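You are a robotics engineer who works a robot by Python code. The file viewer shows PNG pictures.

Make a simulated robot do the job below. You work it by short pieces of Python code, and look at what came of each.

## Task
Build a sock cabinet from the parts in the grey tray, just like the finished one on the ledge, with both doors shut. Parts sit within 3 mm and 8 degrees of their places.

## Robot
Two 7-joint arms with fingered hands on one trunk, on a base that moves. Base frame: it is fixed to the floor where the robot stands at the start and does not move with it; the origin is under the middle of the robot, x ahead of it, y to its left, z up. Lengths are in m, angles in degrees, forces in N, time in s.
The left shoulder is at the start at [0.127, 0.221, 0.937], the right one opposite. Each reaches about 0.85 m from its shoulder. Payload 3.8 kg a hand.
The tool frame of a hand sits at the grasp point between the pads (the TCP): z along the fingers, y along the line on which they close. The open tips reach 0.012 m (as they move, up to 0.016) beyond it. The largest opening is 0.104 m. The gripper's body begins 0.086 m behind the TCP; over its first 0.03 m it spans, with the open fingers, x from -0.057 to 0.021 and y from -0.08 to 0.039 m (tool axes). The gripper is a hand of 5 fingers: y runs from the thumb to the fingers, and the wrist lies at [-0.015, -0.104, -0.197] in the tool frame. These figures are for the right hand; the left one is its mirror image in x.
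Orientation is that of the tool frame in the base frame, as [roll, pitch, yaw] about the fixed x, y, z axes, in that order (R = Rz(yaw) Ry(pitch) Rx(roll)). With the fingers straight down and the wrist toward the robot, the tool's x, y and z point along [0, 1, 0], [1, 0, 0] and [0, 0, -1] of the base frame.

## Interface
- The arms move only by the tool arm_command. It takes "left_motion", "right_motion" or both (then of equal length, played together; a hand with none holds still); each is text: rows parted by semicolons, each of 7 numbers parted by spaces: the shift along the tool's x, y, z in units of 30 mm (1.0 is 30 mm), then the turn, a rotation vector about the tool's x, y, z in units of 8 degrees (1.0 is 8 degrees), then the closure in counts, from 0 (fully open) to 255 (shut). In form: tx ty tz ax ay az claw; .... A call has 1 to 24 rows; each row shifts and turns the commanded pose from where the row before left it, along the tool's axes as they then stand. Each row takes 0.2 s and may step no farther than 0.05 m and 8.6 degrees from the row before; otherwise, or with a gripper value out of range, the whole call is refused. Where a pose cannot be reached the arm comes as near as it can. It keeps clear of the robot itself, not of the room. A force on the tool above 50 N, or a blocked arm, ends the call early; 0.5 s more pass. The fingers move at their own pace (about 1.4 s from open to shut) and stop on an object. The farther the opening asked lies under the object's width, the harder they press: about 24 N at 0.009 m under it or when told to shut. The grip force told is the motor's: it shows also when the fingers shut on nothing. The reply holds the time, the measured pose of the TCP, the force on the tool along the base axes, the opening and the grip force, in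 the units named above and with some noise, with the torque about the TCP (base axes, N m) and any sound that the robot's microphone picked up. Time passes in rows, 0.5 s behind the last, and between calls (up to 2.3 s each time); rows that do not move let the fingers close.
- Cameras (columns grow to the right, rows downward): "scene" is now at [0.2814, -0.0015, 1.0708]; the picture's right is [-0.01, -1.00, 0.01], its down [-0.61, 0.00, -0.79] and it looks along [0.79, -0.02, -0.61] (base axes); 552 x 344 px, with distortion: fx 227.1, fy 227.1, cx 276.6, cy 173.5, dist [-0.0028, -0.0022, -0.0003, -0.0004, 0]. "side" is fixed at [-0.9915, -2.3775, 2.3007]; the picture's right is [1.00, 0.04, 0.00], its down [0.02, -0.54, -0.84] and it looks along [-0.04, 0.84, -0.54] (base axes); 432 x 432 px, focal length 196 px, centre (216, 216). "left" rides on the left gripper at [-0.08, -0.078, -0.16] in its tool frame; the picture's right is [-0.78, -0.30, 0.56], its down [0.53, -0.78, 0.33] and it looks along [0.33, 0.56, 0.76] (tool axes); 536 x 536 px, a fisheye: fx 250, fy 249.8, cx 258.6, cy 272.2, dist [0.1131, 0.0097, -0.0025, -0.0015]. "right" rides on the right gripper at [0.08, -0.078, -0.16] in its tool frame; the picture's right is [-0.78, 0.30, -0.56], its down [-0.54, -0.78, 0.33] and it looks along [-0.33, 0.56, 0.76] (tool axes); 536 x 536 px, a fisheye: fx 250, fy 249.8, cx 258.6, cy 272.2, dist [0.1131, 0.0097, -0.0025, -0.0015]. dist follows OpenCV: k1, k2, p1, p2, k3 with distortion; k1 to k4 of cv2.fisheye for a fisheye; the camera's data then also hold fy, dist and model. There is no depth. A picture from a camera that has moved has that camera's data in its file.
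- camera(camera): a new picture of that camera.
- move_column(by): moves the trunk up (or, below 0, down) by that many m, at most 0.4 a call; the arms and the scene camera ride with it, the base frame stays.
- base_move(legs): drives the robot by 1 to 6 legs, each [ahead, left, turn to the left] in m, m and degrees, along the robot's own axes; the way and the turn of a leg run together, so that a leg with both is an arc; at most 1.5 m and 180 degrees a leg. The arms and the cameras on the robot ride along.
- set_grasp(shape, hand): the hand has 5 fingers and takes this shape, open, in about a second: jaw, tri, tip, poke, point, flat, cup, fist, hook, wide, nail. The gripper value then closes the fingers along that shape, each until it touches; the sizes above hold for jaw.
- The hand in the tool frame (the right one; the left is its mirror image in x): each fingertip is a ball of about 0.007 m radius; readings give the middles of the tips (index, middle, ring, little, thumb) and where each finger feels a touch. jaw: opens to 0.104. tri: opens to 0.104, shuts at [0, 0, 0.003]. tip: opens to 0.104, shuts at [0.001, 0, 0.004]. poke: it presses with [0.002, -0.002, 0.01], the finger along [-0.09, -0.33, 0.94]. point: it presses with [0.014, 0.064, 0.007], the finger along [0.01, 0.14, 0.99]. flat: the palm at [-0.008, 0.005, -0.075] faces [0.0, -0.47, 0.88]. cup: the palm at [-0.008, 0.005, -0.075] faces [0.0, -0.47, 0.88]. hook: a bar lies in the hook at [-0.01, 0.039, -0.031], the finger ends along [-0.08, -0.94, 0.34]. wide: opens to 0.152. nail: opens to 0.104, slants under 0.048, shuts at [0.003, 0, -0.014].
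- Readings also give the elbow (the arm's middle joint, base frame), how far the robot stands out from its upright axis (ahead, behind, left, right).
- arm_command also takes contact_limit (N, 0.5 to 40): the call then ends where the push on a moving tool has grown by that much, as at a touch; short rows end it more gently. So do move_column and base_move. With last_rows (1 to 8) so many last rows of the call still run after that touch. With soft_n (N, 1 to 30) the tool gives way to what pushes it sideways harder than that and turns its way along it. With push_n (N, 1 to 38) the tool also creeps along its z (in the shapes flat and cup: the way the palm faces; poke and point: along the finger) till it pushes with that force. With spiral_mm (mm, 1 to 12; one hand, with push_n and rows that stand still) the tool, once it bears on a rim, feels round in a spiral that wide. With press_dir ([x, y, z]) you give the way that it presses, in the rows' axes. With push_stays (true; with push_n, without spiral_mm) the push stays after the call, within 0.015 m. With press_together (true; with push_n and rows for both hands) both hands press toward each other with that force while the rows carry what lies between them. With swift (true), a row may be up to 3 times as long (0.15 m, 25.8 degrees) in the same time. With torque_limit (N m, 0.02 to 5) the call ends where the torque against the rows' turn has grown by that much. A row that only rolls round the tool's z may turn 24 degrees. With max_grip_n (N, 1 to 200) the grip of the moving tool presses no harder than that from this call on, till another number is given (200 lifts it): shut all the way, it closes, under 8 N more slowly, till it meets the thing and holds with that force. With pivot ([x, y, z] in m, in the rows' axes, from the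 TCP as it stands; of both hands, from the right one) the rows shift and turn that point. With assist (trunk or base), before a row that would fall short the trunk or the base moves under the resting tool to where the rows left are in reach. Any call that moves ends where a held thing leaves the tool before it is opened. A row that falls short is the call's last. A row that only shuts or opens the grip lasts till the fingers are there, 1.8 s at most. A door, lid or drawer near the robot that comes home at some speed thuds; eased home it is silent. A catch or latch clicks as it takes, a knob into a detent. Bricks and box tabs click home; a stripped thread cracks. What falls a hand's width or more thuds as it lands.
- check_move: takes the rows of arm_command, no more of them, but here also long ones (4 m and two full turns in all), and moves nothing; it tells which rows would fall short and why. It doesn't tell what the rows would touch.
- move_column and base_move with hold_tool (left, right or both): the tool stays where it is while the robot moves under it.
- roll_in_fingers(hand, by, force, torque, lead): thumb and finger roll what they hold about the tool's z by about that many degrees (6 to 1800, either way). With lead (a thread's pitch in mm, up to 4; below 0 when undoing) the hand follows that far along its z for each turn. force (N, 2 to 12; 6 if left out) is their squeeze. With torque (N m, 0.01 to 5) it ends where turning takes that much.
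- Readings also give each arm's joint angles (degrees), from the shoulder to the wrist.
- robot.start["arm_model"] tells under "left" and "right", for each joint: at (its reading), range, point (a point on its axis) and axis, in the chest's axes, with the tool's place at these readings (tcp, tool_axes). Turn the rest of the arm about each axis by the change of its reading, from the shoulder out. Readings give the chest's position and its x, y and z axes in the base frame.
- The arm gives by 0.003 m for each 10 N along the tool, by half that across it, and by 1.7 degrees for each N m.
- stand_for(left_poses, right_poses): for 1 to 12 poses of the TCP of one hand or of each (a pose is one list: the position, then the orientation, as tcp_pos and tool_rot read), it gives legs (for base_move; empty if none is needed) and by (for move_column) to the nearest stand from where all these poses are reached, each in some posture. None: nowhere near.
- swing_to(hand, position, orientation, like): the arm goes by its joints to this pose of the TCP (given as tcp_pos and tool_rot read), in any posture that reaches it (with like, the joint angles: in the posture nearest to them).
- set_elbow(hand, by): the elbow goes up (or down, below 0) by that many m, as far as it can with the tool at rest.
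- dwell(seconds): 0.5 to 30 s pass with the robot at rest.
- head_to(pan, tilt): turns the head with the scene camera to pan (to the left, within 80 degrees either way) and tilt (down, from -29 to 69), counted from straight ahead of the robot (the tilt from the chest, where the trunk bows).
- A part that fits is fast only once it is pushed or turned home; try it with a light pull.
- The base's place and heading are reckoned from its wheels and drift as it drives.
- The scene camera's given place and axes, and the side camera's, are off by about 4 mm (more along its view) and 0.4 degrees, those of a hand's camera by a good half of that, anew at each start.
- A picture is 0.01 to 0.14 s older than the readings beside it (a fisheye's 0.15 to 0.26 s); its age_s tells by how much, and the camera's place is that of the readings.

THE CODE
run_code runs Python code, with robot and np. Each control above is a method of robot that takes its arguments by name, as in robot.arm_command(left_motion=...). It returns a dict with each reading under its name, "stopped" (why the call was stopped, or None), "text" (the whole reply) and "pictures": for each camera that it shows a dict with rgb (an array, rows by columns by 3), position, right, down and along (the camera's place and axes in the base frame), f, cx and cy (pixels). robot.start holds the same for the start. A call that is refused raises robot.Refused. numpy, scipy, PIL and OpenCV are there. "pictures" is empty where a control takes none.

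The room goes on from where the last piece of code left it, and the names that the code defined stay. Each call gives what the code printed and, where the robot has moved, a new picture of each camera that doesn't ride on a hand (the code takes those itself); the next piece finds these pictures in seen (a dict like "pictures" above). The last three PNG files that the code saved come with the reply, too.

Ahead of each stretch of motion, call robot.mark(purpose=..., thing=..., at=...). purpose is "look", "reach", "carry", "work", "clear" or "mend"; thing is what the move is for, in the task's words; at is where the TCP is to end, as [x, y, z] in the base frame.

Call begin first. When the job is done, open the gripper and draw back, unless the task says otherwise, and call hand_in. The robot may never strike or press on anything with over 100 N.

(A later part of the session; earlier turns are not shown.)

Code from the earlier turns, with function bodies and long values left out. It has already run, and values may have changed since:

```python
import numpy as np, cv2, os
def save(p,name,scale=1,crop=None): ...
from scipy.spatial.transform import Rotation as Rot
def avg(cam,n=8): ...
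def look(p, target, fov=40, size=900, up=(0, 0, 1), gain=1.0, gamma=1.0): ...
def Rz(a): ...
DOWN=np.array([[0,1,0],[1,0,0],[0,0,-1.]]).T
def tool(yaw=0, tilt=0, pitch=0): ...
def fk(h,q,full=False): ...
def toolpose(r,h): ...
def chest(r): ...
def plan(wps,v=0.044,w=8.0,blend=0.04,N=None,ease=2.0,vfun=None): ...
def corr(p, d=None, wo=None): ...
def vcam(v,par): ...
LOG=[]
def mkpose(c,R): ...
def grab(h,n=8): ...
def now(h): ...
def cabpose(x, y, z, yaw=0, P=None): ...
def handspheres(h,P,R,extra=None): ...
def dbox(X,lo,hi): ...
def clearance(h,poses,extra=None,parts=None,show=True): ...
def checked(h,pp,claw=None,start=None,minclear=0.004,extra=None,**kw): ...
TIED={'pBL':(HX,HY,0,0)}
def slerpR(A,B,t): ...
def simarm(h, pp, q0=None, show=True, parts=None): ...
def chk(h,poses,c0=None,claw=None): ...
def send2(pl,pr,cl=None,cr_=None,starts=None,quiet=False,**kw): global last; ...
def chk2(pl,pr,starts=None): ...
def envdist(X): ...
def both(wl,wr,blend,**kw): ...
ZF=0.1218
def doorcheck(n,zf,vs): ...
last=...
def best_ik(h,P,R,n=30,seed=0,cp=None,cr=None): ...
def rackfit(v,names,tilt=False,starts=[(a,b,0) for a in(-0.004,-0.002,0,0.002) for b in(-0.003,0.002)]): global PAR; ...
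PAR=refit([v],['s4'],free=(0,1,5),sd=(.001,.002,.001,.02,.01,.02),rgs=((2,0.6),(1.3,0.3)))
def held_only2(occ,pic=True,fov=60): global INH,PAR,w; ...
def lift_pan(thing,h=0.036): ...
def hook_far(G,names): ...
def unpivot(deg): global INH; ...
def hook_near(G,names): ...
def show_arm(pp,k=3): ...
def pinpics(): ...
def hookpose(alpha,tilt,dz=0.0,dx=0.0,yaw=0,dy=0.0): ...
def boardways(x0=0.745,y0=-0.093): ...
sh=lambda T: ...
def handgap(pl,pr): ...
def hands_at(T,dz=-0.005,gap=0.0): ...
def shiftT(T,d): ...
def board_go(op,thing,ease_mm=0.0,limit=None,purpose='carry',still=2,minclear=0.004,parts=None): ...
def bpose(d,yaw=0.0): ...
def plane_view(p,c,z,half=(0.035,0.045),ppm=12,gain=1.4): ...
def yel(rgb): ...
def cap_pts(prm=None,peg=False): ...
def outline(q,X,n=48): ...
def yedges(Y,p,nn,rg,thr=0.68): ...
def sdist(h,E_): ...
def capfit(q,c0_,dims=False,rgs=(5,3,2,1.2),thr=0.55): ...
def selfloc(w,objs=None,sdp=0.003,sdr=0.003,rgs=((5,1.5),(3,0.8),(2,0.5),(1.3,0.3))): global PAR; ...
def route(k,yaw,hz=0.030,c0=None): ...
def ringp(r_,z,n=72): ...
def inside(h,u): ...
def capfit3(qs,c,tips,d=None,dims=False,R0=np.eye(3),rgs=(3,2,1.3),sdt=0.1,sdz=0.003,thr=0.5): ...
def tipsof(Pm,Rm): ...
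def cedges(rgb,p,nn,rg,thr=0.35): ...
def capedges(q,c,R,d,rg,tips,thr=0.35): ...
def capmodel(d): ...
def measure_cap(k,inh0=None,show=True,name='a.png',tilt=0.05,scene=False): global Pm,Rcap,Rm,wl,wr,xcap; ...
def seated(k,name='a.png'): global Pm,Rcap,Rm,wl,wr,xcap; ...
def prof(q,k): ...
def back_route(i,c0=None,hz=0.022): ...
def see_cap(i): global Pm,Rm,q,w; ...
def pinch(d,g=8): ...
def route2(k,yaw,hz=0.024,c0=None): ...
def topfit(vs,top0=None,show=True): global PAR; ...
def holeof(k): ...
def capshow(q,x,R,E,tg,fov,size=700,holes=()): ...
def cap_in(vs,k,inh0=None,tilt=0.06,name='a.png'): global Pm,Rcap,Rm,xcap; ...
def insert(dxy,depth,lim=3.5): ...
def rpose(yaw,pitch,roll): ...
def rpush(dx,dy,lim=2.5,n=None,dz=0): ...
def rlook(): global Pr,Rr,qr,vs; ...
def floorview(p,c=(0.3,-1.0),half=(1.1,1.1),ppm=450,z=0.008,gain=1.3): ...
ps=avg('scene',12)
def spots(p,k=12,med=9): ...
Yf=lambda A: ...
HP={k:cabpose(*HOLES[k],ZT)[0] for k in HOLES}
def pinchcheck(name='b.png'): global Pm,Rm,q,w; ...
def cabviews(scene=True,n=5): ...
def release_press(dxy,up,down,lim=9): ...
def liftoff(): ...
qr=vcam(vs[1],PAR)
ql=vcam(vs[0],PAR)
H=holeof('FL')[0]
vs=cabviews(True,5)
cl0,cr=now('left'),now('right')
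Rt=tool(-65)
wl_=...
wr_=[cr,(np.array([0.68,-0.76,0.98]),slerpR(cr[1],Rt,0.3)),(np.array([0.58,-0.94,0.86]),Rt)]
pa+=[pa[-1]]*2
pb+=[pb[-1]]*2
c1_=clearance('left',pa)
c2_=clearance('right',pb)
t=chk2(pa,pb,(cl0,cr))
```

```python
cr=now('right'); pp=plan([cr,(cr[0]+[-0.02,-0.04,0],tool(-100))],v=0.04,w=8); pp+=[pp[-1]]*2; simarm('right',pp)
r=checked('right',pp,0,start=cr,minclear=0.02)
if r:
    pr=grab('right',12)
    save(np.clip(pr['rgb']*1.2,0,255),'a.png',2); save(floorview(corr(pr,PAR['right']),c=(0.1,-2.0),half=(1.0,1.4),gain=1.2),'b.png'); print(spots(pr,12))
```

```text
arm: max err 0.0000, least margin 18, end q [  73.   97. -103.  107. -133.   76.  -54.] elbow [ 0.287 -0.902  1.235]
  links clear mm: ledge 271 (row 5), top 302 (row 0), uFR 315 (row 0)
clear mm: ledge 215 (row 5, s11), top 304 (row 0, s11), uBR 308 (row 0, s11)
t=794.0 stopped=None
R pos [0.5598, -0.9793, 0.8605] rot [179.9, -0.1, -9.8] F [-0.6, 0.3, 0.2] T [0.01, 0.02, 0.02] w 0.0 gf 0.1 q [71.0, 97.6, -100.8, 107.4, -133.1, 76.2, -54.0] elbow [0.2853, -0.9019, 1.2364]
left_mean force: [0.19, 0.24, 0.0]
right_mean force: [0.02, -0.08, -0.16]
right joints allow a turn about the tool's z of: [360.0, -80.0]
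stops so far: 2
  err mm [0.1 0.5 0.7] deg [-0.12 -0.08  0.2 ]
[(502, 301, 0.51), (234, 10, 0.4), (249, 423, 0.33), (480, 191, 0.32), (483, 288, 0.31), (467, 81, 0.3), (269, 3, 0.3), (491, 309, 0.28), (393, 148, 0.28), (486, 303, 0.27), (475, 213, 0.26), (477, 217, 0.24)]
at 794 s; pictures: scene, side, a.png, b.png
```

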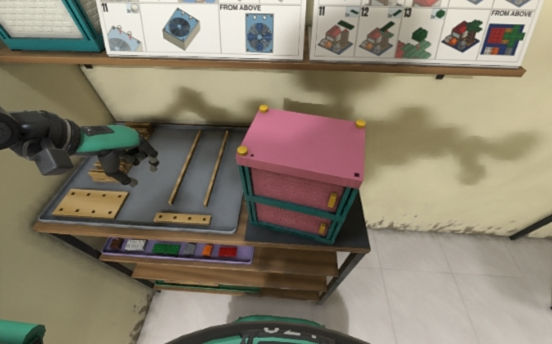

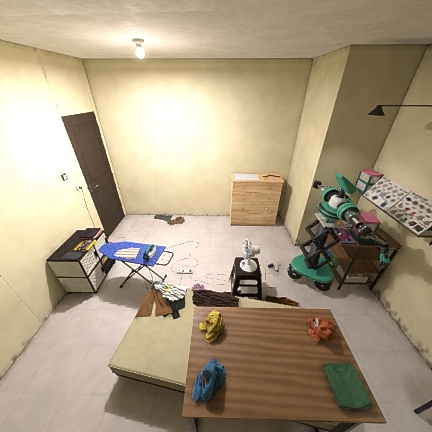

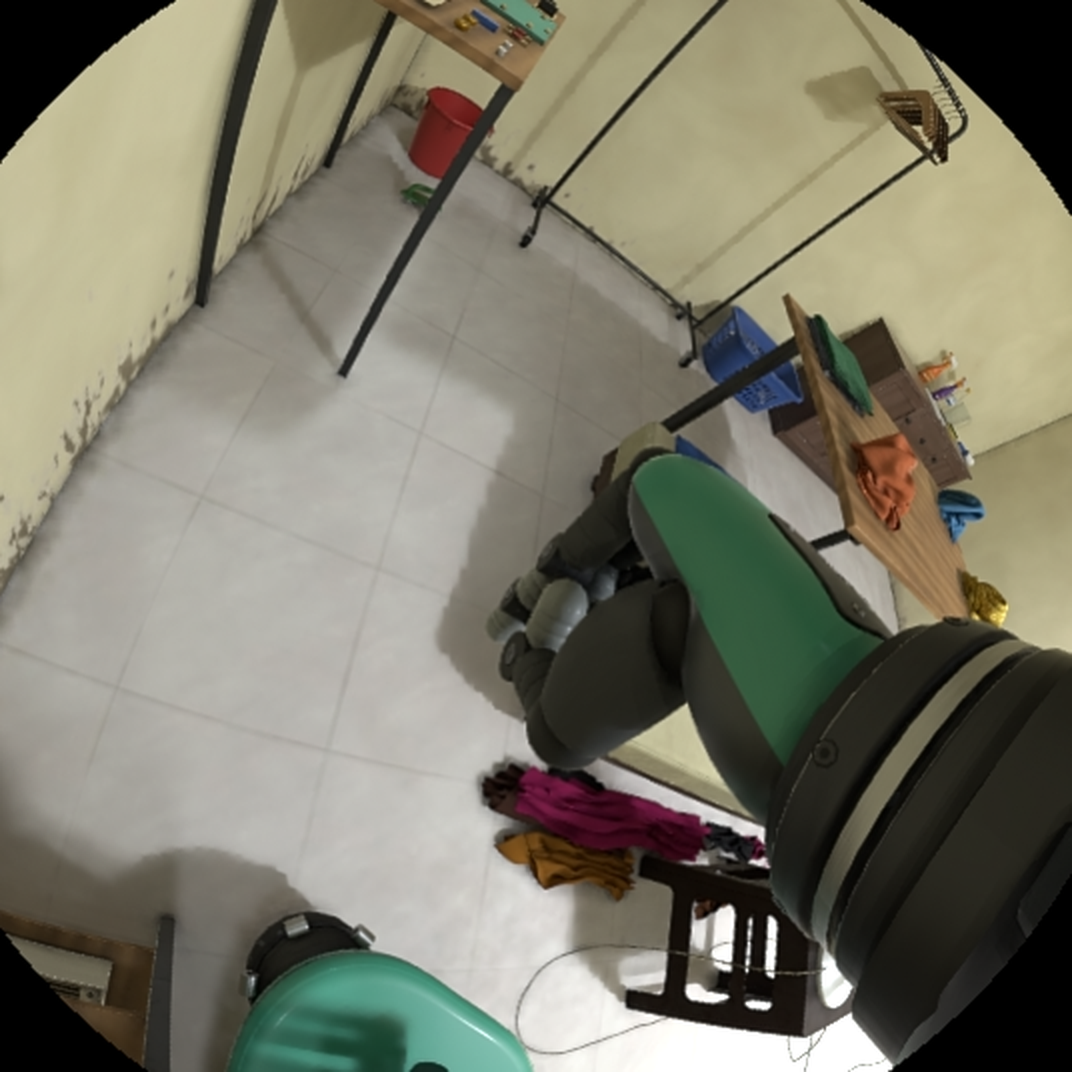

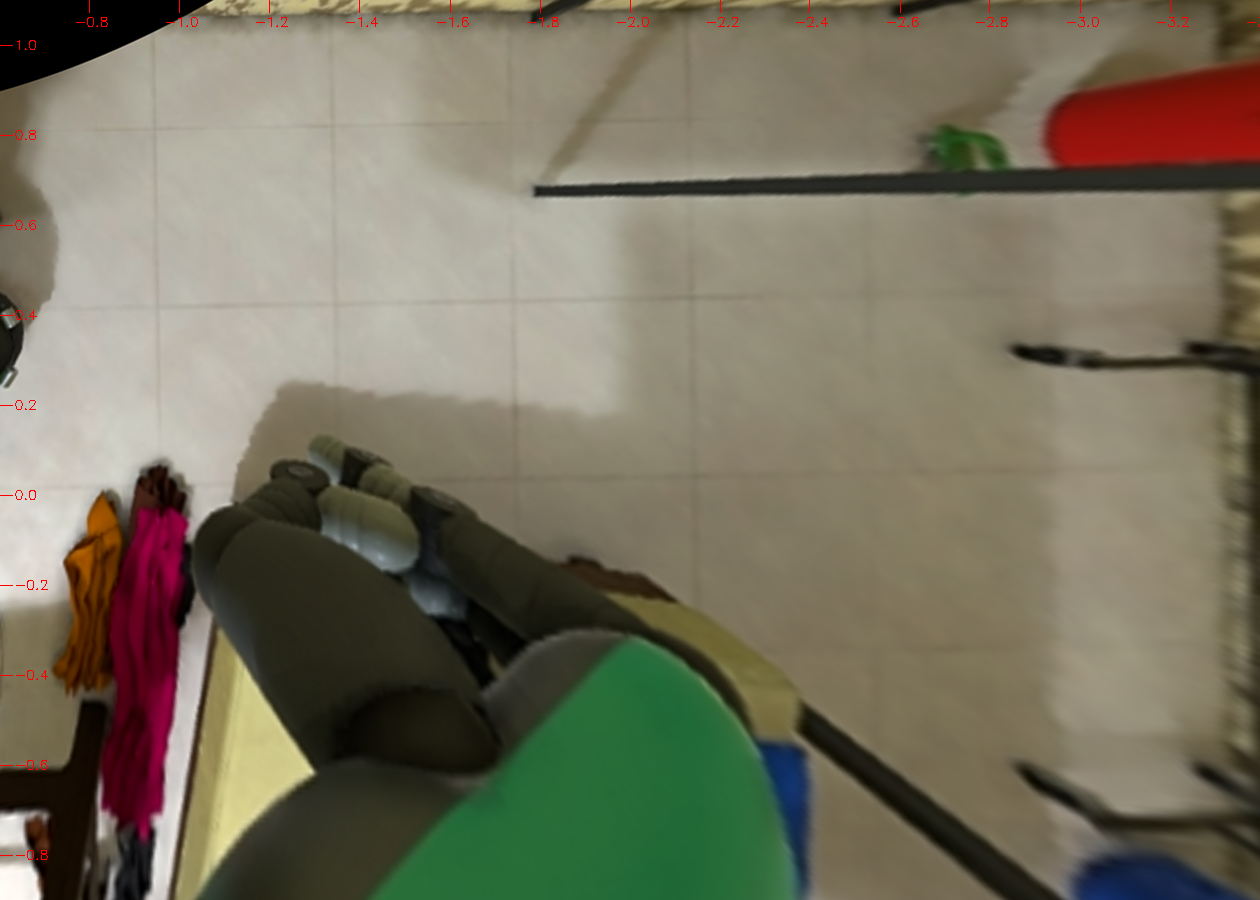

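```python
rows=[]
for r in [robot.start]+LOG:
    cp,cr_=chest(r); x,y,hd=r['robot x, y, heading']; Rw=Rz(hd); c=Rw.T@(cp-[x,y,0]); pit=np.degrees(np.arcsin(-(Rw.T@cr_)[2,0])); sh=c+(Rw.T@cr_)@np.array([0.0396,0.2211,0])
    rows.append((round(c[2],3),round(c[0],3),round(pit,1),round(sh[0],3),round(sh[2],3),*r['trunk travel left (down, up)'],round(r['time_s'])))
rows=sorted(rows); prev=None
for a in rows:
    if prev is None or abs(a[0]-prev[0])>0.008: print(a); prev=a
print(last['text'][-700:])
# lowest reach by stand_for
best=[]
for z in (0.09,0.075,0.06,0.045):
    ok=[]
    for yaw in range(0,360,45):
        for pit in (0,15,27,40):
            R=Rz(yaw)@DOWN@Rot.from_euler('x',pit,degrees=True).as_matrix(); e=Rot.from_matrix(R).as_euler('xyz',degrees=True)
            r=robot.stand_for(right_poses=[[0.55,-0.9,z]+[float(a) for a in e]])
            if r['legs'] is not None: ok.append((yaw,pit,r['legs'],r['by']))
    print(z,ok)
    if not ok: break
```

```text
(np.float64(0.952), np.float64(0.092), np.float64(24.5), np.float64(0.129), np.float64(0.936), -0.05, 0.406, 0)
(np.float64(1.235), np.float64(-0.015), np.float64(3.5), np.float64(0.025), np.float64(1.233), -0.309, 0.147, 472)
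(np.float64(1.243), np.float64(-0.016), np.float64(3.2), np.float64(0.024), np.float64(1.241), -0.313, 0.143, 365)
0.02]
right_grip_width: 0.0
right_grip_force: 0.1
right_shape: poke
right_fingertips: [[0.0024, 0.0004, 0.0025], [-0.0093, -0.0035, -0.0469], [-0.0248, -0.0075, -0.0554], [-0.0381, -0.0079, -0.0611], [0.0062, -0.0029, -0.0411]]
right_joint angles: [71.0, 97.6, -100.8, 107.4, -133.1, 76.2, -54.0]
right_elbow: [0.2853, -0.9019, 1.2364]
right joints allow a turn about the tool's z of: [360.0, -80.0]
trunk travel left (down, up): [-0.314, 0.142]
robot x, y, heading: [0.2726, -0.3848, 0.1]
stands out: [0.421, 0.379, 0.578, 0.635]
chest position: [0.2589, -0.3873, 1.2402]
chest axes: [[0.9984, -0.0002, -0.0569], [0.0002, 1.0, 0.0], [0.0569, 0.0, 0.9984]]
head pan, tilt: [4.9, 48.0]
stops so far: 2
0.09 [(0, 15, [[0.0, -0.3, 0.0]], -0.3), (0, 27, [[0.0, -0.3, 0.0]], -0.3), (0, 40, [[0.075, -0.75, 0.0], [0.0, 0.0, 90.0]], -0.3), (45, 15, [[0.0, -0.3, 0.0], [0.0, 0.0, 15.0]], -0.3), (45, 27, [[0.0, -0.3, 0.0], [0.0, 0.0, 15.0]], -0.3), (45, 40, [[0.0, -0.3, 0.0], [0.0, 0.0, 30.0]], -0.3), (90, 27, [[0.0, -0.3, 0.0], [0.0, 0.0, 15.0]], -0.3), (135, 40, [[0.0, -0.225, 0.0]], -0.3), (180, 40, [[0.0, -0.225, 0.0]], -0.3), (225, 27, [[0.0, -0.225, 0.0]], -0.3), (270, 27, [[0.0, -0.225, 0.0]], -0.3), (270, 40, [[0.0, -0.3, 0.0], [0.0, 0.0, 15.0]], -0.3), (315, 15, [[0.0, -0.225, 0.0]], -0.3), (315, 27, [[0.0, -0.3, 0.0]], -0.3), (315, 40, [[0.0, -0.375, 0.0], [0.0, 0.0, 15.0]], -0.3)]
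0.075 []
at 794 s; pictures: scene, side
```

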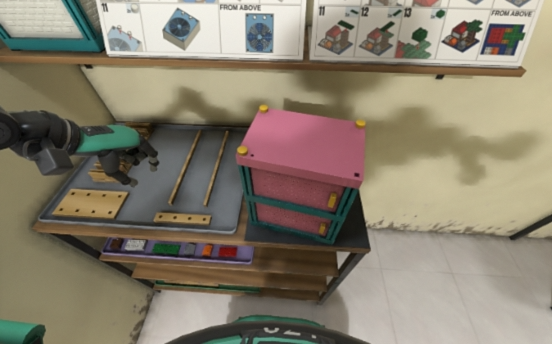

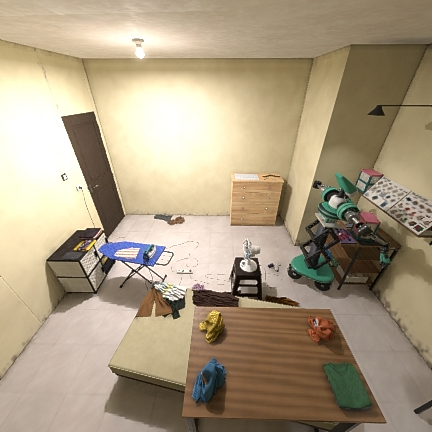

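```python
pd=avg('side',12); pl=grab('left',6)
save(floorview(pd,c=(0.1,-0.35),half=(1.0,1.1),ppm=500,z=0.0,gain=0.95),'a.png')
save(floorview(corr(pr,PAR['right']),c=(0.1,-0.9),half=(0.8,0.8),ppm=600,z=0.0,gain=1.1),'b.png')
save(floorview(corr(pl,PAR['left']),c=(0.3,-0.2),half=(0.5,0.8),ppm=700,z=0.0,gain=1.1),'c.png')
for h in('left','right'):
    for qq in ([0,0,0,2,0,0,0],[30,0,0,2,0,0,0],[0,30,0,2,0,0,0],[0,0,0,60,0,0,0],[0,0,-45,60,0,0,0]):
        p,r_,pts,axs=fk(h,np.array(qq,float),True); print(h,qq,'elbow',pts[3].round(3),'wrist',pts[5].round(3),'tcp',p.round(3),'y',r_[:,1].round(2),'z',r_[:,2].round(2))
```

```text
left [0, 0, 0, 2, 0, 0, 0] elbow [ 0.069  0.221 -0.292] wrist [ 0.051  0.221 -0.621] tcp [ 0.024  0.206 -0.842] y [ 0.82 -0.   -0.57] z [-0.57  0.   -0.82]
left [30, 0, 0, 2, 0, 0, 0] elbow [ 0.211  0.221 -0.238] wrist [ 0.36   0.221 -0.532] tcp [ 0.447  0.206 -0.737] y [ 1.   -0.   -0.09] z [-0.09  0.   -1.  ]
left [0, 30, 0, 2, 0, 0, 0] elbow [ 0.069  0.367 -0.253] wrist [ 0.051  0.531 -0.538] tcp [ 0.024  0.629 -0.737] y [ 0.82  0.29 -0.5 ] z [-0.57  0.41 -0.71]
left [0, 0, 0, 60, 0, 0, 0] elbow [ 0.069  0.221 -0.292] wrist [ 0.339  0.221 -0.481] tcp [ 0.512  0.206 -0.622] y [ 0.92 -0.    0.39] z [ 0.39  0.   -0.92]
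left [0, 0, -45, 60, 0, 0, 0] elbow [ 0.061  0.2   -0.292] wrist [ 0.251  0.01  -0.482] tcp [ 0.363 -0.123 -0.622] y [ 0.65 -0.65  0.39] z [ 0.28 -0.28 -0.92]
right [0, 0, 0, 2, 0, 0, 0] elbow [ 0.069 -0.221 -0.292] wrist [ 0.051 -0.221 -0.621] tcp [ 0.024 -0.206 -0.842] y [ 0.82 -0.   -0.57] z [-0.57  0.   -0.82]
right [30, 0, 0, 2, 0, 0, 0] elbow [ 0.211 -0.221 -0.238] wrist [ 0.36  -0.221 -0.532] tcp [ 0.447 -0.206 -0.737] y [ 1.   -0.   -0.09] z [-0.09  0.   -1.  ]
right [0, 30, 0, 2, 0, 0, 0] elbow [ 0.069 -0.367 -0.253] wrist [ 0.051 -0.532 -0.538] tcp [ 0.024 -0.629 -0.737] y [ 0.82 -0.29 -0.5 ] z [-0.57 -0.41 -0.71]
right [0, 0, 0, 60, 0, 0, 0] elbow [ 0.069 -0.221 -0.292] wrist [ 0.339 -0.221 -0.481] tcp [ 0.512 -0.206 -0.622] y [ 0.92 -0.    0.39] z [ 0.39  0.   -0.92]
right [0, 0, -45, 60, 0, 0, 0] elbow [ 0.061 -0.2   -0.292] wrist [ 0.251 -0.01  -0.481] tcp [ 0.363  0.123 -0.622] y [0.65 0.65 0.39] z [ 0.28  0.28 -0.92]
at 794 s; pictures: a.png, b.png, c.png
```

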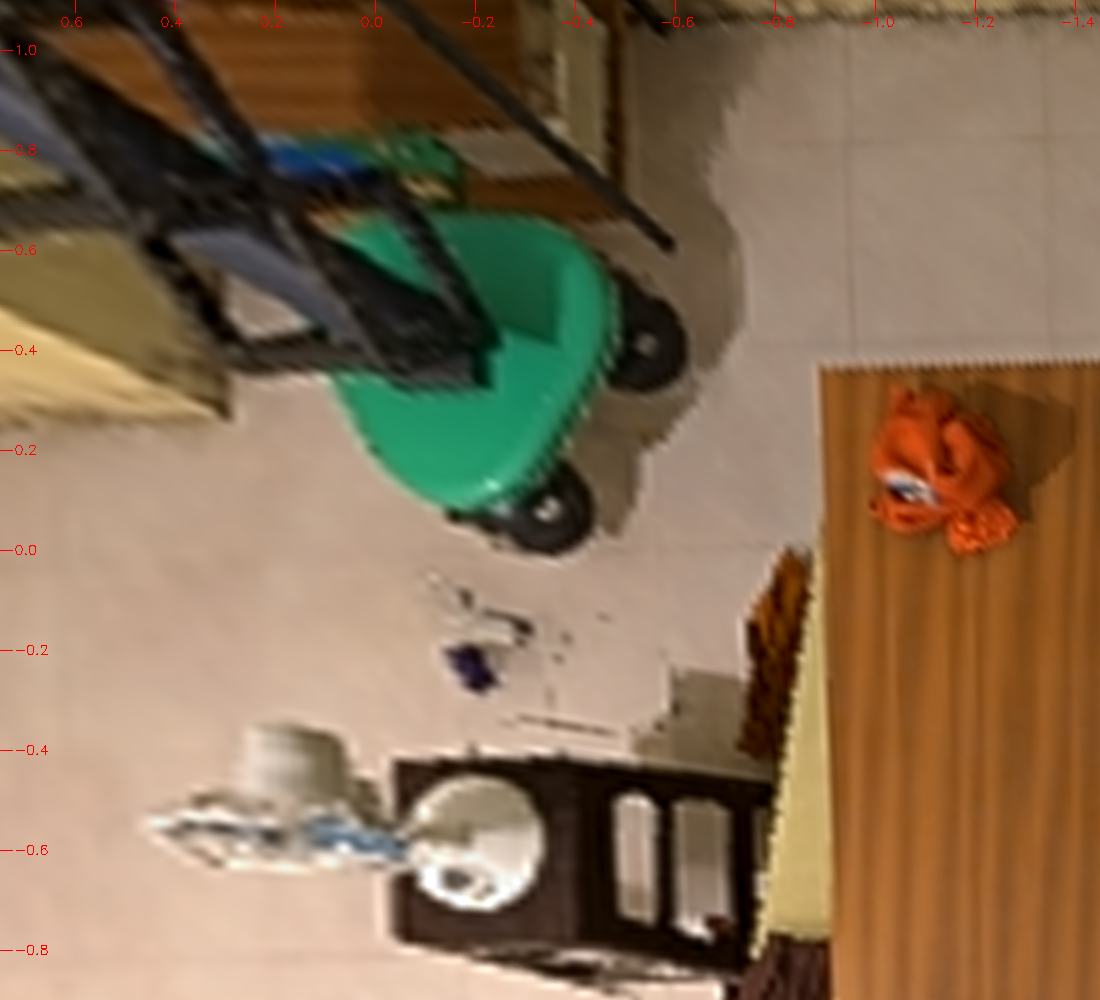

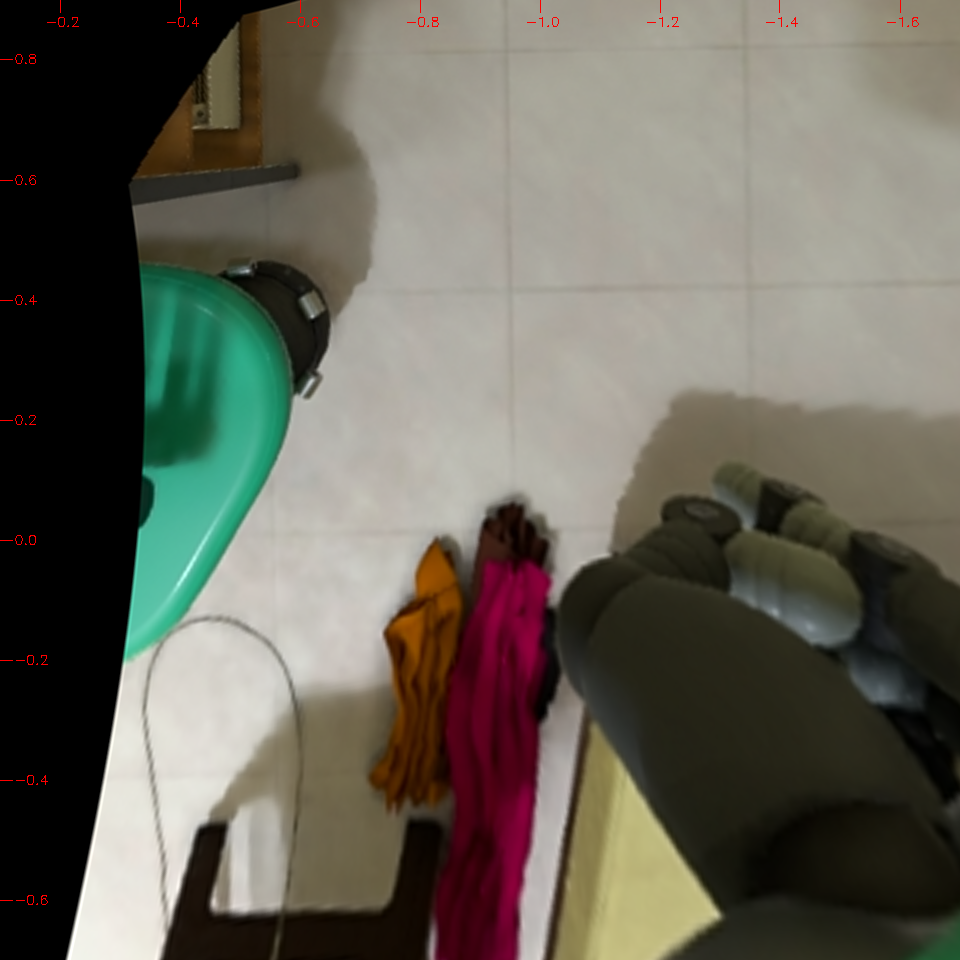

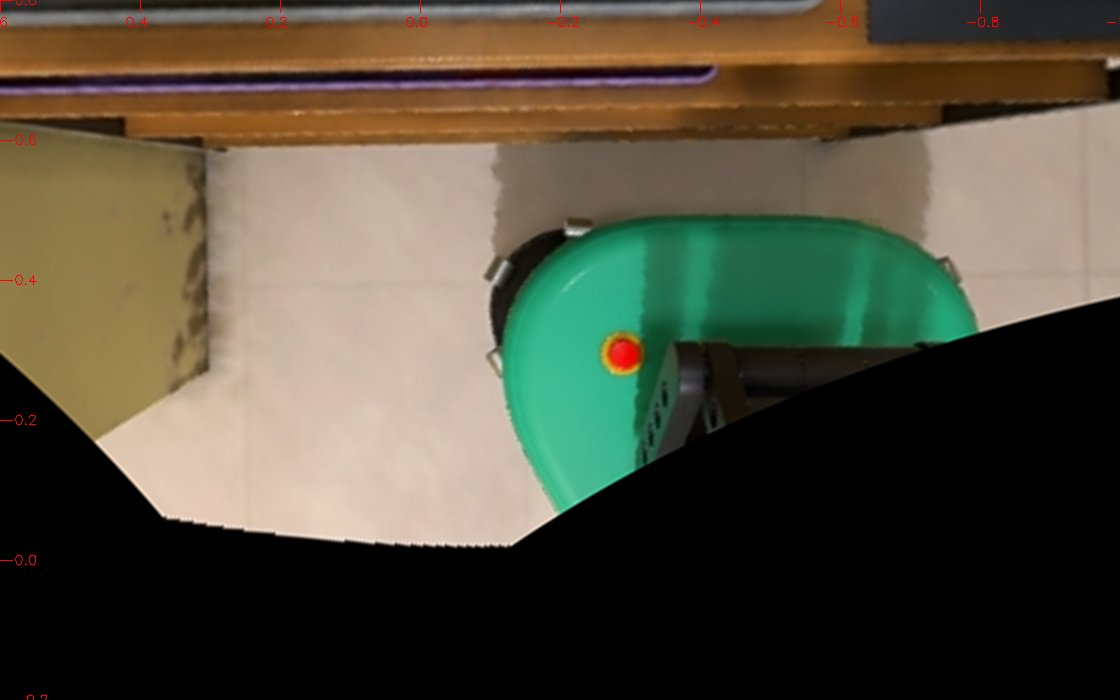

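```python
def twist(d,th):
    t=np.radians(th); V=np.array([[np.sin(t),-(1-np.cos(t))],[1-np.cos(t),np.sin(t)]])/t if abs(t)>1e-6 else np.eye(2); return np.linalg.solve(V,d)
def arcpose(p0,leg,f):
    t=np.radians(leg[2]*f); V=np.array([[np.sin(t),-(1-np.cos(t))],[1-np.cos(t),np.sin(t)]])/t if abs(t)>1e-6 else np.eye(2)
    return np.r_[np.array(p0[:2])+Rz(p0[2])[:2,:2]@V@(np.array(leg[:2])*f),p0[2]+leg[2]*f]
def robotpts(r,hands=None):
    # spheres on both arms, in the robot's own frame
    x,y,hd=r['robot x, y, heading']; cp,cr_=chest(r); X=[];rad=[]
    for h in('left','right'):
        _,_,pts,_=fk(h,np.array(r[h+'_joint angles'],float),True); pts=pts@cr_.T+cp; el,wr_=pts[3],pts[5]
        A,ra=handspheres(h,*toolpose(r,h),np.array([[0,0.02,0,0.012],[0,-0.02,0,0.012],[0,0,-0.04,0.035]])); X+=[A,np.linspace(el,wr_,8),np.linspace(pts[1],el,5)]; rad+=[ra,[0.065,0.05,0.04,0.035,0.032,0.032,0.035,0.04],[0.075]*5]
    X=np.vstack(X); return (X-[x,y,0])@Rz(hd),np.concatenate(rad)
def roomdist(X):
    d=envdist(X); d['wall']=dbox(X,[0.27,0.305,0],[2,2,3]); d['table']=dbox(X,[0.597,-0.595,0],[1.06,0.31,0.83]); cb,Rb=cabpose(0,0,0)
    d['cab']=dbox((X-cb)@Rb,[-0.09,-0.111,-0.03],[0.076,0.111,0.253]); d['fan']=dbox(X,[-0.87,-0.85,0],[-0.43,-0.40,0.92]); d['bed']=dbox(X,[-2,-2.1,0],[-0.03,-1.05,0.35]); d['bunk']=dbox(X,[-1.2,-2.2,0],[-0.05,-1.35,0.95]); return d
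def drivecheck(legs,r=None):
    r=r or last; B,rad=robotpts(r); p=np.array(r['robot x, y, heading'],float); worst={}; a=np.radians([60,-60,180])
    shell=np.stack([0.17*np.cos(a),0.17*np.sin(a),[0.2]*3],1); B=np.vstack([B,shell,[[-0.32,0.12,0.7],[-0.32,-0.12,0.7],[0.18,0.12,0.5],[0.18,-0.12,0.5]]]); rad=np.r_[rad,[0.15]*3,[0.06]*4]
    for leg in legs:
        for f in np.linspace(0,1,13):
            pq=arcpose(p,leg,f); X=B@Rz(pq[2]).T+[pq[0],pq[1],0]
            for k,g in roomdist(X).items():
                g=g-rad; j=g.argmin()
                if k not in worst or g[j]<worst[k][0]: worst[k]=(g[j],pq.round(2).tolist(),j)
        p=arcpose(p,leg,1); print('after leg',p.round(3),'wheels',(np.stack([0.25*np.cos(a),0.25*np.sin(a)],1)@Rz(p[2])[:2,:2].T+p[:2]).round(2).tolist())
    for k,g in sorted(worst.items(),key=lambda t:t[1][0])[:5]: print('  ',k,round(g[0]*1000),g[1],g[2])
    return min(g[0] for g in worst.values())
cl0=now('left'); pp=plan([cl0,(np.array([0.63,-0.10,1.15]),cl0[1])],v=0.04); pp+=[pp[-1]]; simarm('left',pp)
robot.mark(purpose='look',thing='dropped cap',at=[0.63,-0.10,1.15])
r=checked('left',pp,180,start=cl0,minclear=0.03)
v_t=twist([-0.063,0.215],-60); LEG=[float(v_t[0]),float(v_t[1]),-60.]; print(LEG); drivecheck([LEG])
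```

```text
arm: max err 0.0000, least margin 9, end q [104.  99. -78. 133. 101. -71.   7.] elbow [0.28  0.127 1.241]
  links clear mm: wall 115 (row 5), poster 239 (row 0), ledge 243 (row 0)
clear mm: ledge 136 (row 1, s9), poster 142 (row 3, s9), top 162 (row 1, s7)
t=795.7 stopped=None
L pos [0.6303, -0.0995, 1.1499] rot [-180.0, 0.1, 60.1] F [-0.7, -0.5, -0.8] T [0.01, -0.01, 0.03] w 0.0305 gf 0.0 q [100.4, 99.3, -74.4, 133.3, 101.2, -70.2, 6.3] elbow [0.2794, 0.1274, 1.2451]
left joints allow a turn about the tool's z of: [180.0, -80.0]
stops so far: 2
  err mm [ 0.3  0.5 -0.1] deg [-0.08  0.04  0.1 ]
[-0.1697084167270121, 0.1619967087924856, -60.0]
after leg [  0.209  -0.17  -59.9  ] wheels [[0.46, -0.17], [0.08, -0.39], [0.08, 0.05]]
   cab 56 [0.2, -0.21, -49.9] 13
   table 68 [0.21, -0.17, -59.9] 58
   wall 73 [0.22, -0.3, -24.9] 28
   model 114 [0.21, -0.17, -59.9] 28
   ledge 123 [0.21, -0.17, -59.9] 28
at 796 s; pictures: scene, side
```

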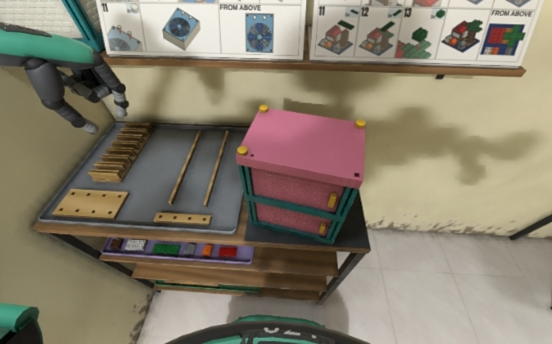

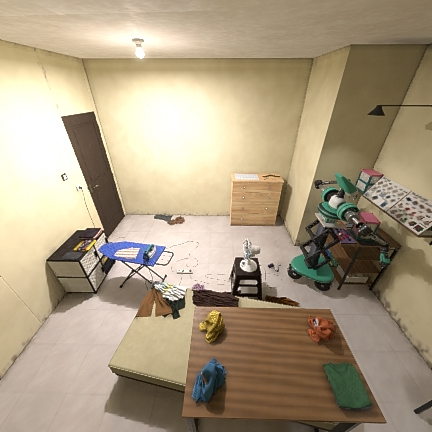

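```python
def drive(legs):
    global last
    last=robot.base_move(legs=[[round(float(a),4) for a in l] for l in legs]); LOG.append({k:v for k,v in last.items() if k!='pictures'})
    print(last['stopped'],last['robot x, y, heading'],[l for l in last['text'].split('\n') if 'heard' in l or 'stop' in l or 'slow' in l])
p0=np.array(last['robot x, y, heading'],float); print('expected',arcpose(p0,LEG,1/3))
drive([np.array(LEG)/3])
def floorlook(c=(0.3,-0.45),half=(0.5,0.6),ppm=700,cams=('left','scene','side')):
    global pl,pr,ps,pd
    out=[]
    for cam in cams:
        p=grab(cam,6) if cam in('left','right') else avg(cam,8); p=corr(p,PAR[cam]) if cam in PAR else p; globals()['p'+{'left':'l','right':'r','scene':'s','side':'d'}[cam]]=p
        out.append(floorview(p,c=c,half=half,ppm=ppm,z=0.008,gain=1.15))
    for im,n in zip(out,'abc'): save(im,n+'.png')
floorlook()
```

```text
expected [  0.2264  -0.3222 -19.9   ]
None [0.2266, -0.3231, -20.2] ['stops so far: 2']
Traceback (most recent call last):
  File "code336", line 14, in <module>
    floorlook()
    ~~~~~~~~~^^
  File "code336", line 11, in floorlook
    p=grab(cam,6) if cam in('left','right') else avg(cam,8); p=corr(p,PAR[cam]) if cam in PAR else p; globals()['p'+{'left':'l','right':'r','scene':'s','side':'d'}[cam]]=p
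                                                               ~~~~^^^^^^^^^^^^
  File "code20", line 10, in corr
    t,Rd=se3(d); pos=pos+M@t; M=M@Rd
         ~~~^^^
  File "code20", line 5, in se3
    def se3(x): return np.array(x[:3],float),Rot.from_rotvec(x[3:6]).as_matrix()
                                             ~~~~~~~~~~~~~~~^^^^^^^^
ValueError: Expected `rot_vec` to have shape (3,) or (N, 3), got (0,)
at 802 s; pictures: scene, side
```

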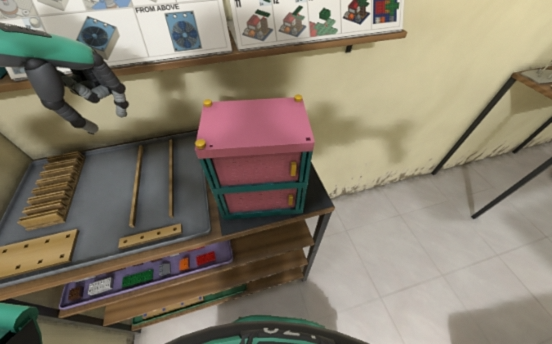

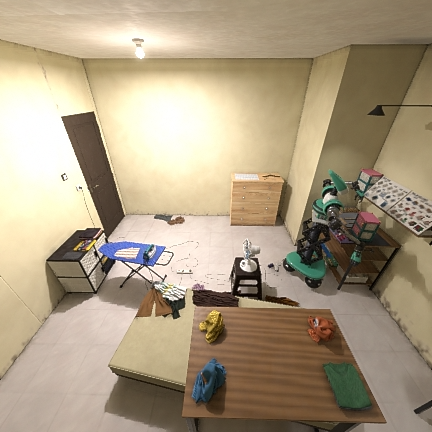

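```python
def floorlook(c=(0.3,-0.45),half=(0.5,0.6),ppm=700,cams=('left','scene','side')):
    global PIC
    out=[]; PIC={}
    for cam in cams:
        p=grab(cam,6) if cam in('left','right') else avg(cam,8); p=corr(p,PAR[cam]) if cam!='side' else p; PIC[cam]=p
        out.append(floorview(p,c=c,half=half,ppm=ppm,z=0.008,gain=1.15))
    for im,n in zip(out,'abc'): save(im,n+'.png')
floorlook()
```

```text
at 802 s; pictures: a.png, b.png, c.png
```

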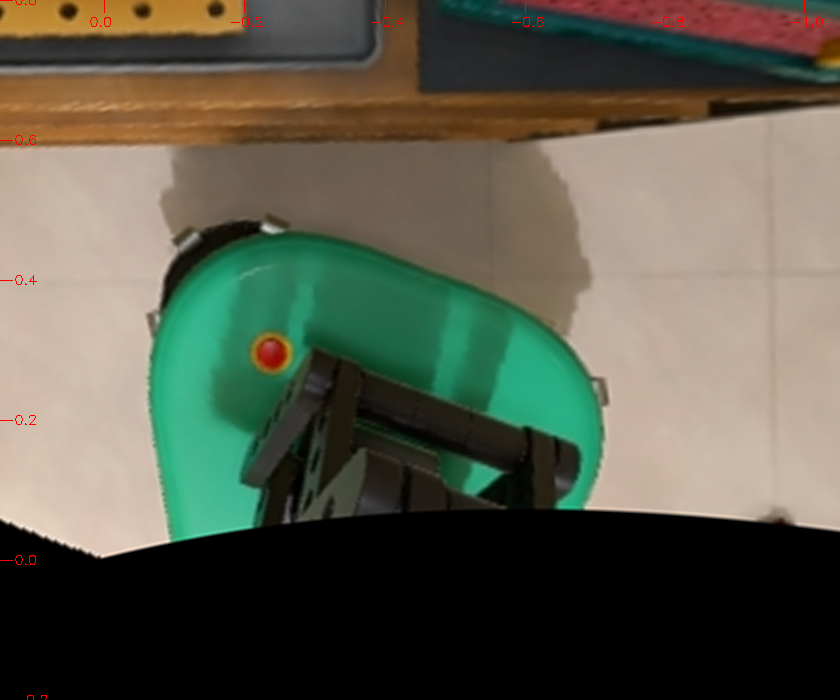

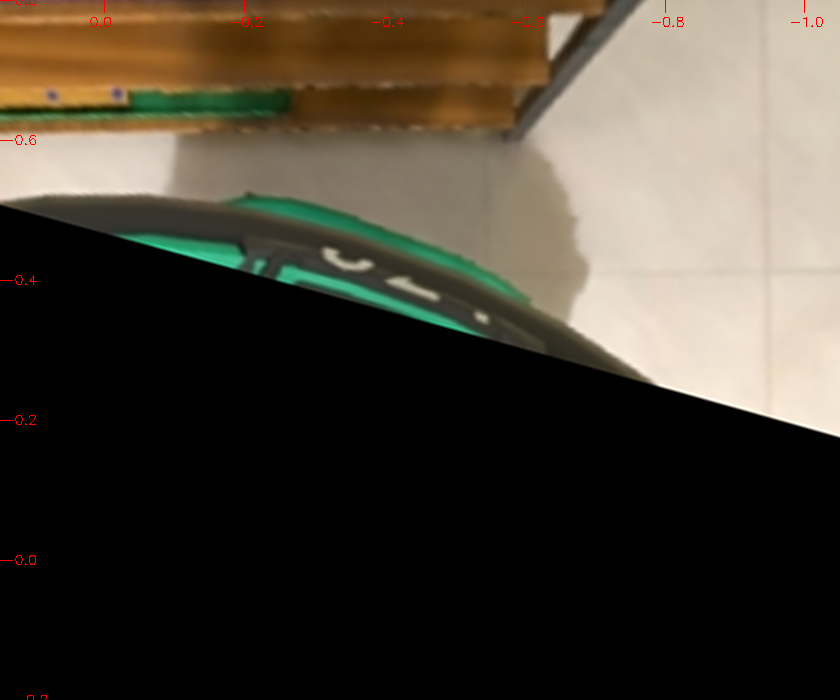

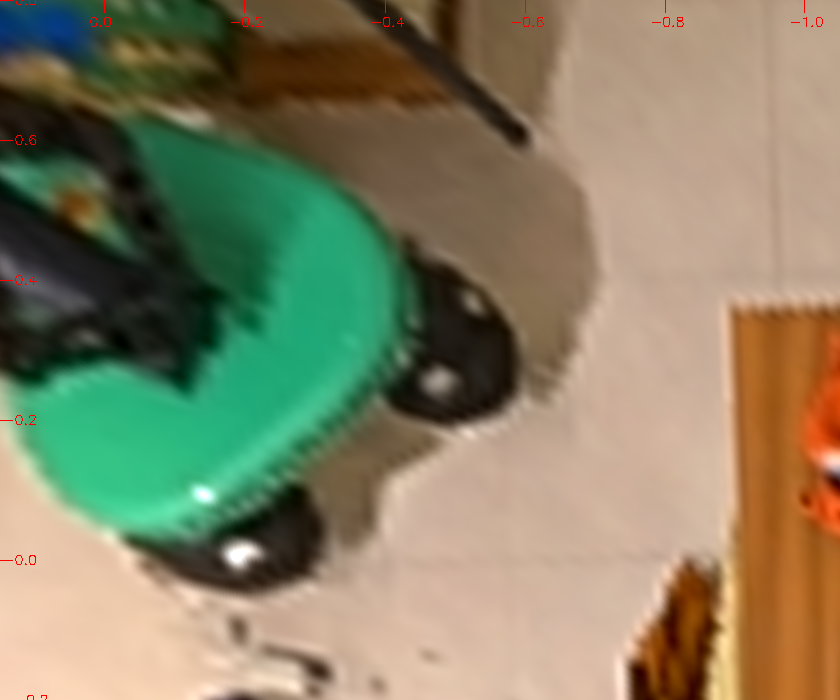

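```python
drive([np.array(LEG)*2/3]); floorlook(cams=('left','scene','side'))
```

```text
None [0.209, -0.1784, -59.7] ['stops so far: 2']
at 806 s; pictures: scene, side, a.png, b.png, c.png
```

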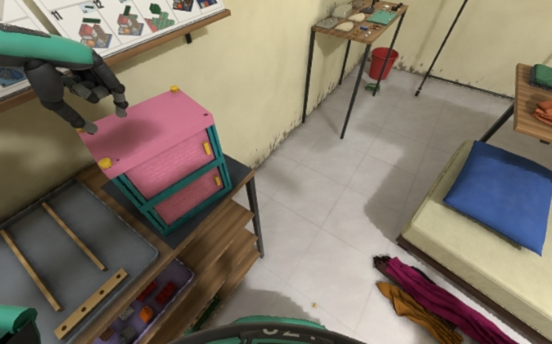

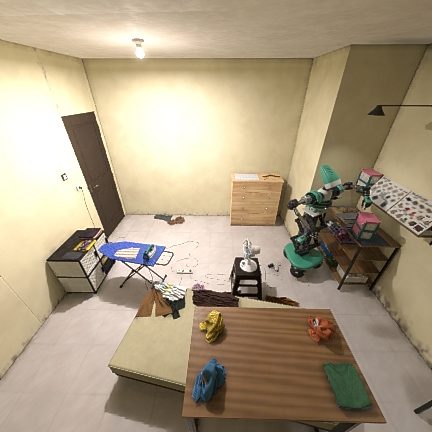

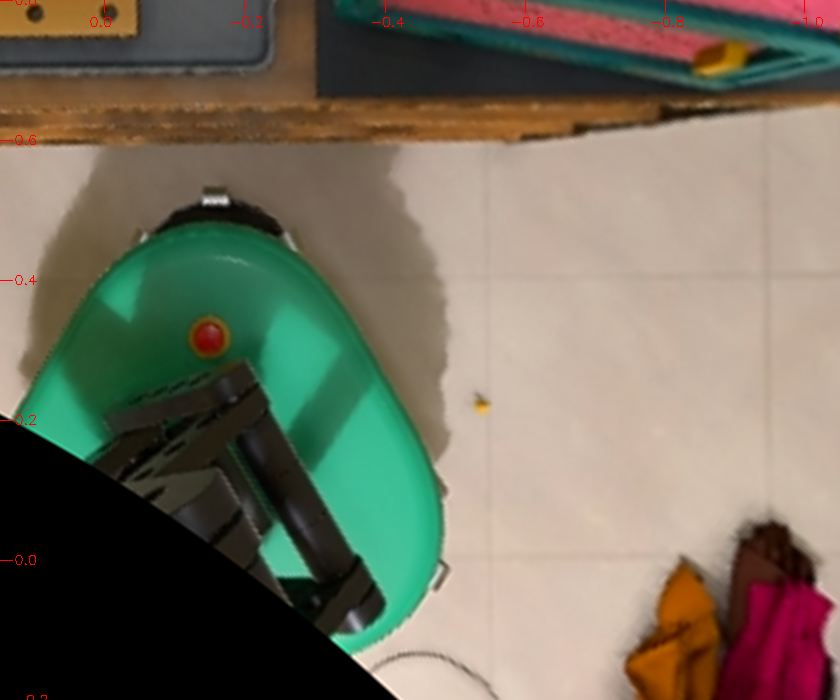

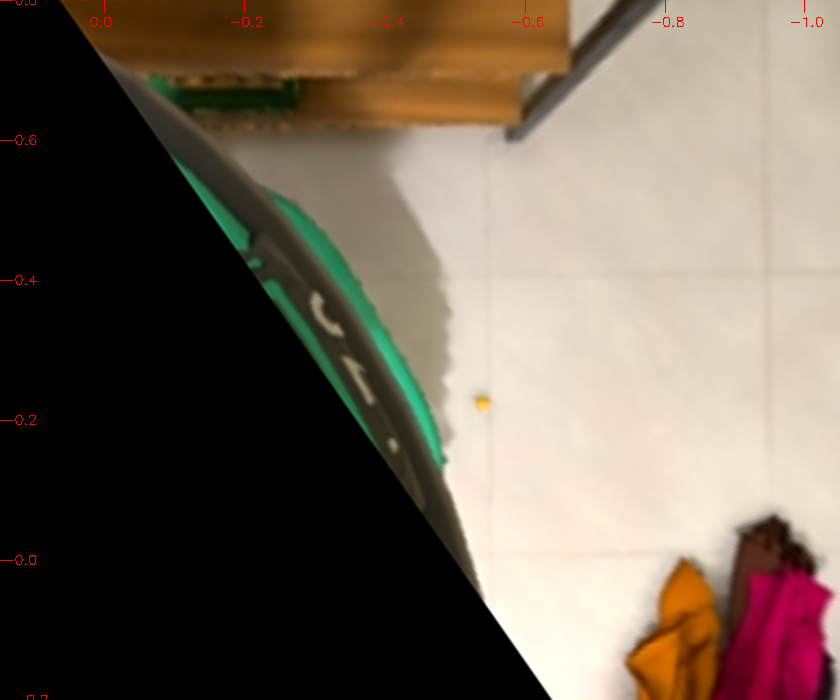

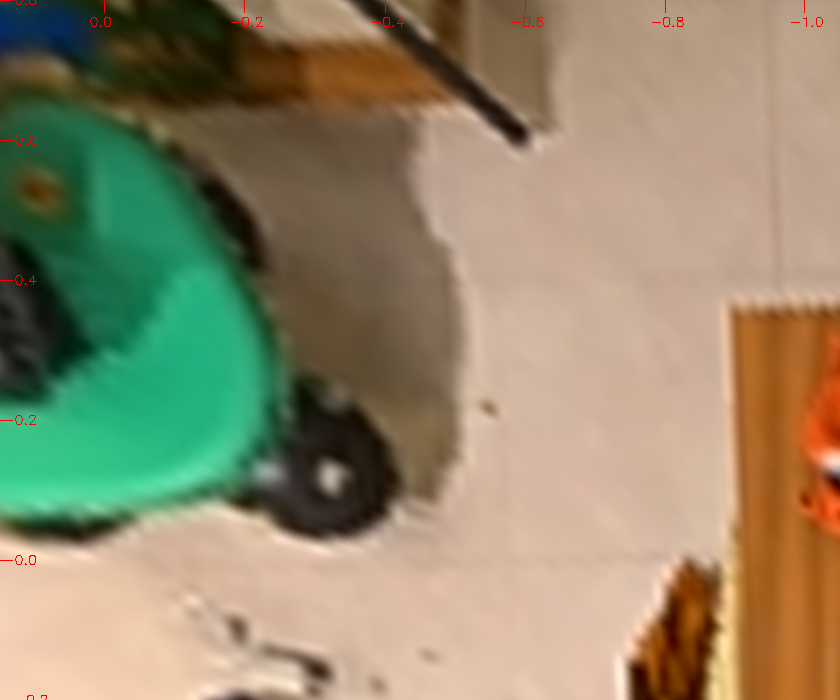

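```python
save(np.hstack([look(PIC[c],(0.223,-0.538,0.008),4,500,up=(1,0,0),gain=1.3)['rgb'] for c in('left','scene')]),'a.png')
print(last['text'][-420:])
def rpy(R): return [float(a) for a in Rot.from_matrix(R).as_euler('xyz',degrees=True)]
import time
res=[]
t0=time.time()
for yaw in (-60,-150,30):
  for xy in ((0.223,-0.538),(0.25,-0.56),(0.19,-0.52)):
    R=Rz(yaw)@DOWN@Rot.from_euler('x',27,degrees=True).as_matrix(); lo,hi=0.04,0.12; ans=None
    for it in range(5):
        z=(lo+hi)/2; r=robot.stand_for(right_poses=[[*xy,z]+rpy(R)])
        if r['legs'] is None: lo=z
        else: hi=z; ans=(r['legs'],r['by'])
    print(yaw,xy,round(hi,4),ans,'wrist',(np.array([*xy,hi])+R@np.array([-0.015,-0.104,-0.197])).round(3))
print(time.time()-t0)
```

```text
]]
right_joint angles: [71.0, 97.6, -100.8, 107.5, -133.1, 76.2, -53.9]
right_elbow: [-0.2271, -0.4468, 1.2362]
trunk travel left (down, up): [-0.312, 0.145]
robot x, y, heading: [0.209, -0.1784, -59.7]
stands out: [0.41, 0.39, 0.582, 0.635]
chest position: [0.2009, -0.1618, 1.2398]
chest axes: [[0.505, -0.8613, -0.0564], [0.8626, 0.5059, -0.0005], [0.029, -0.0484, 0.9984]]
head pan, tilt: [4.9, 48.0]
stops so far: 2
-60 (0.223, -0.538) 0.08 ([[0.0, 0.0, 30.0]], -0.3) wrist [ 0.208 -0.543  0.303]
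-60 (0.25, -0.56) 0.0775 ([[0.075, 0.0, 0.0], [0.0, 0.0, 15.0]], -0.3) wrist [ 0.235 -0.565  0.3  ]
-60 (0.19, -0.52) 0.0775 ([[0.0, 0.0, 15.0]], -0.3) wrist [ 0.175 -0.525  0.3  ]
-150 (0.223, -0.538) 0.0775 ([[0.0, 0.0, 30.0]], -0.3) wrist [ 0.218 -0.523  0.3  ]
-150 (0.25, -0.56) 0.08 ([[0.0, 0.0, 30.0]], -0.3) wrist [ 0.245 -0.545  0.303]
-150 (0.19, -0.52) 0.075 ([[0.0, 0.0, 15.0]], -0.3) wrist [ 0.185 -0.505  0.298]
30 (0.223, -0.538) 0.0825 ([[0.0, 0.0, 30.0]], -0.3) wrist [ 0.228 -0.553  0.305]
30 (0.25, -0.56) 0.085 ([[0.075, -0.3, 0.0], [0.0, 0.0, 60.0]], -0.3) wrist [ 0.255 -0.575  0.308]
30 (0.19, -0.52) 0.08 ([[0.0, 0.0, 15.0]], -0.3) wrist [ 0.195 -0.535  0.303]
7.585974931716919
at 806 s; pictures: scene, side, a.png
```

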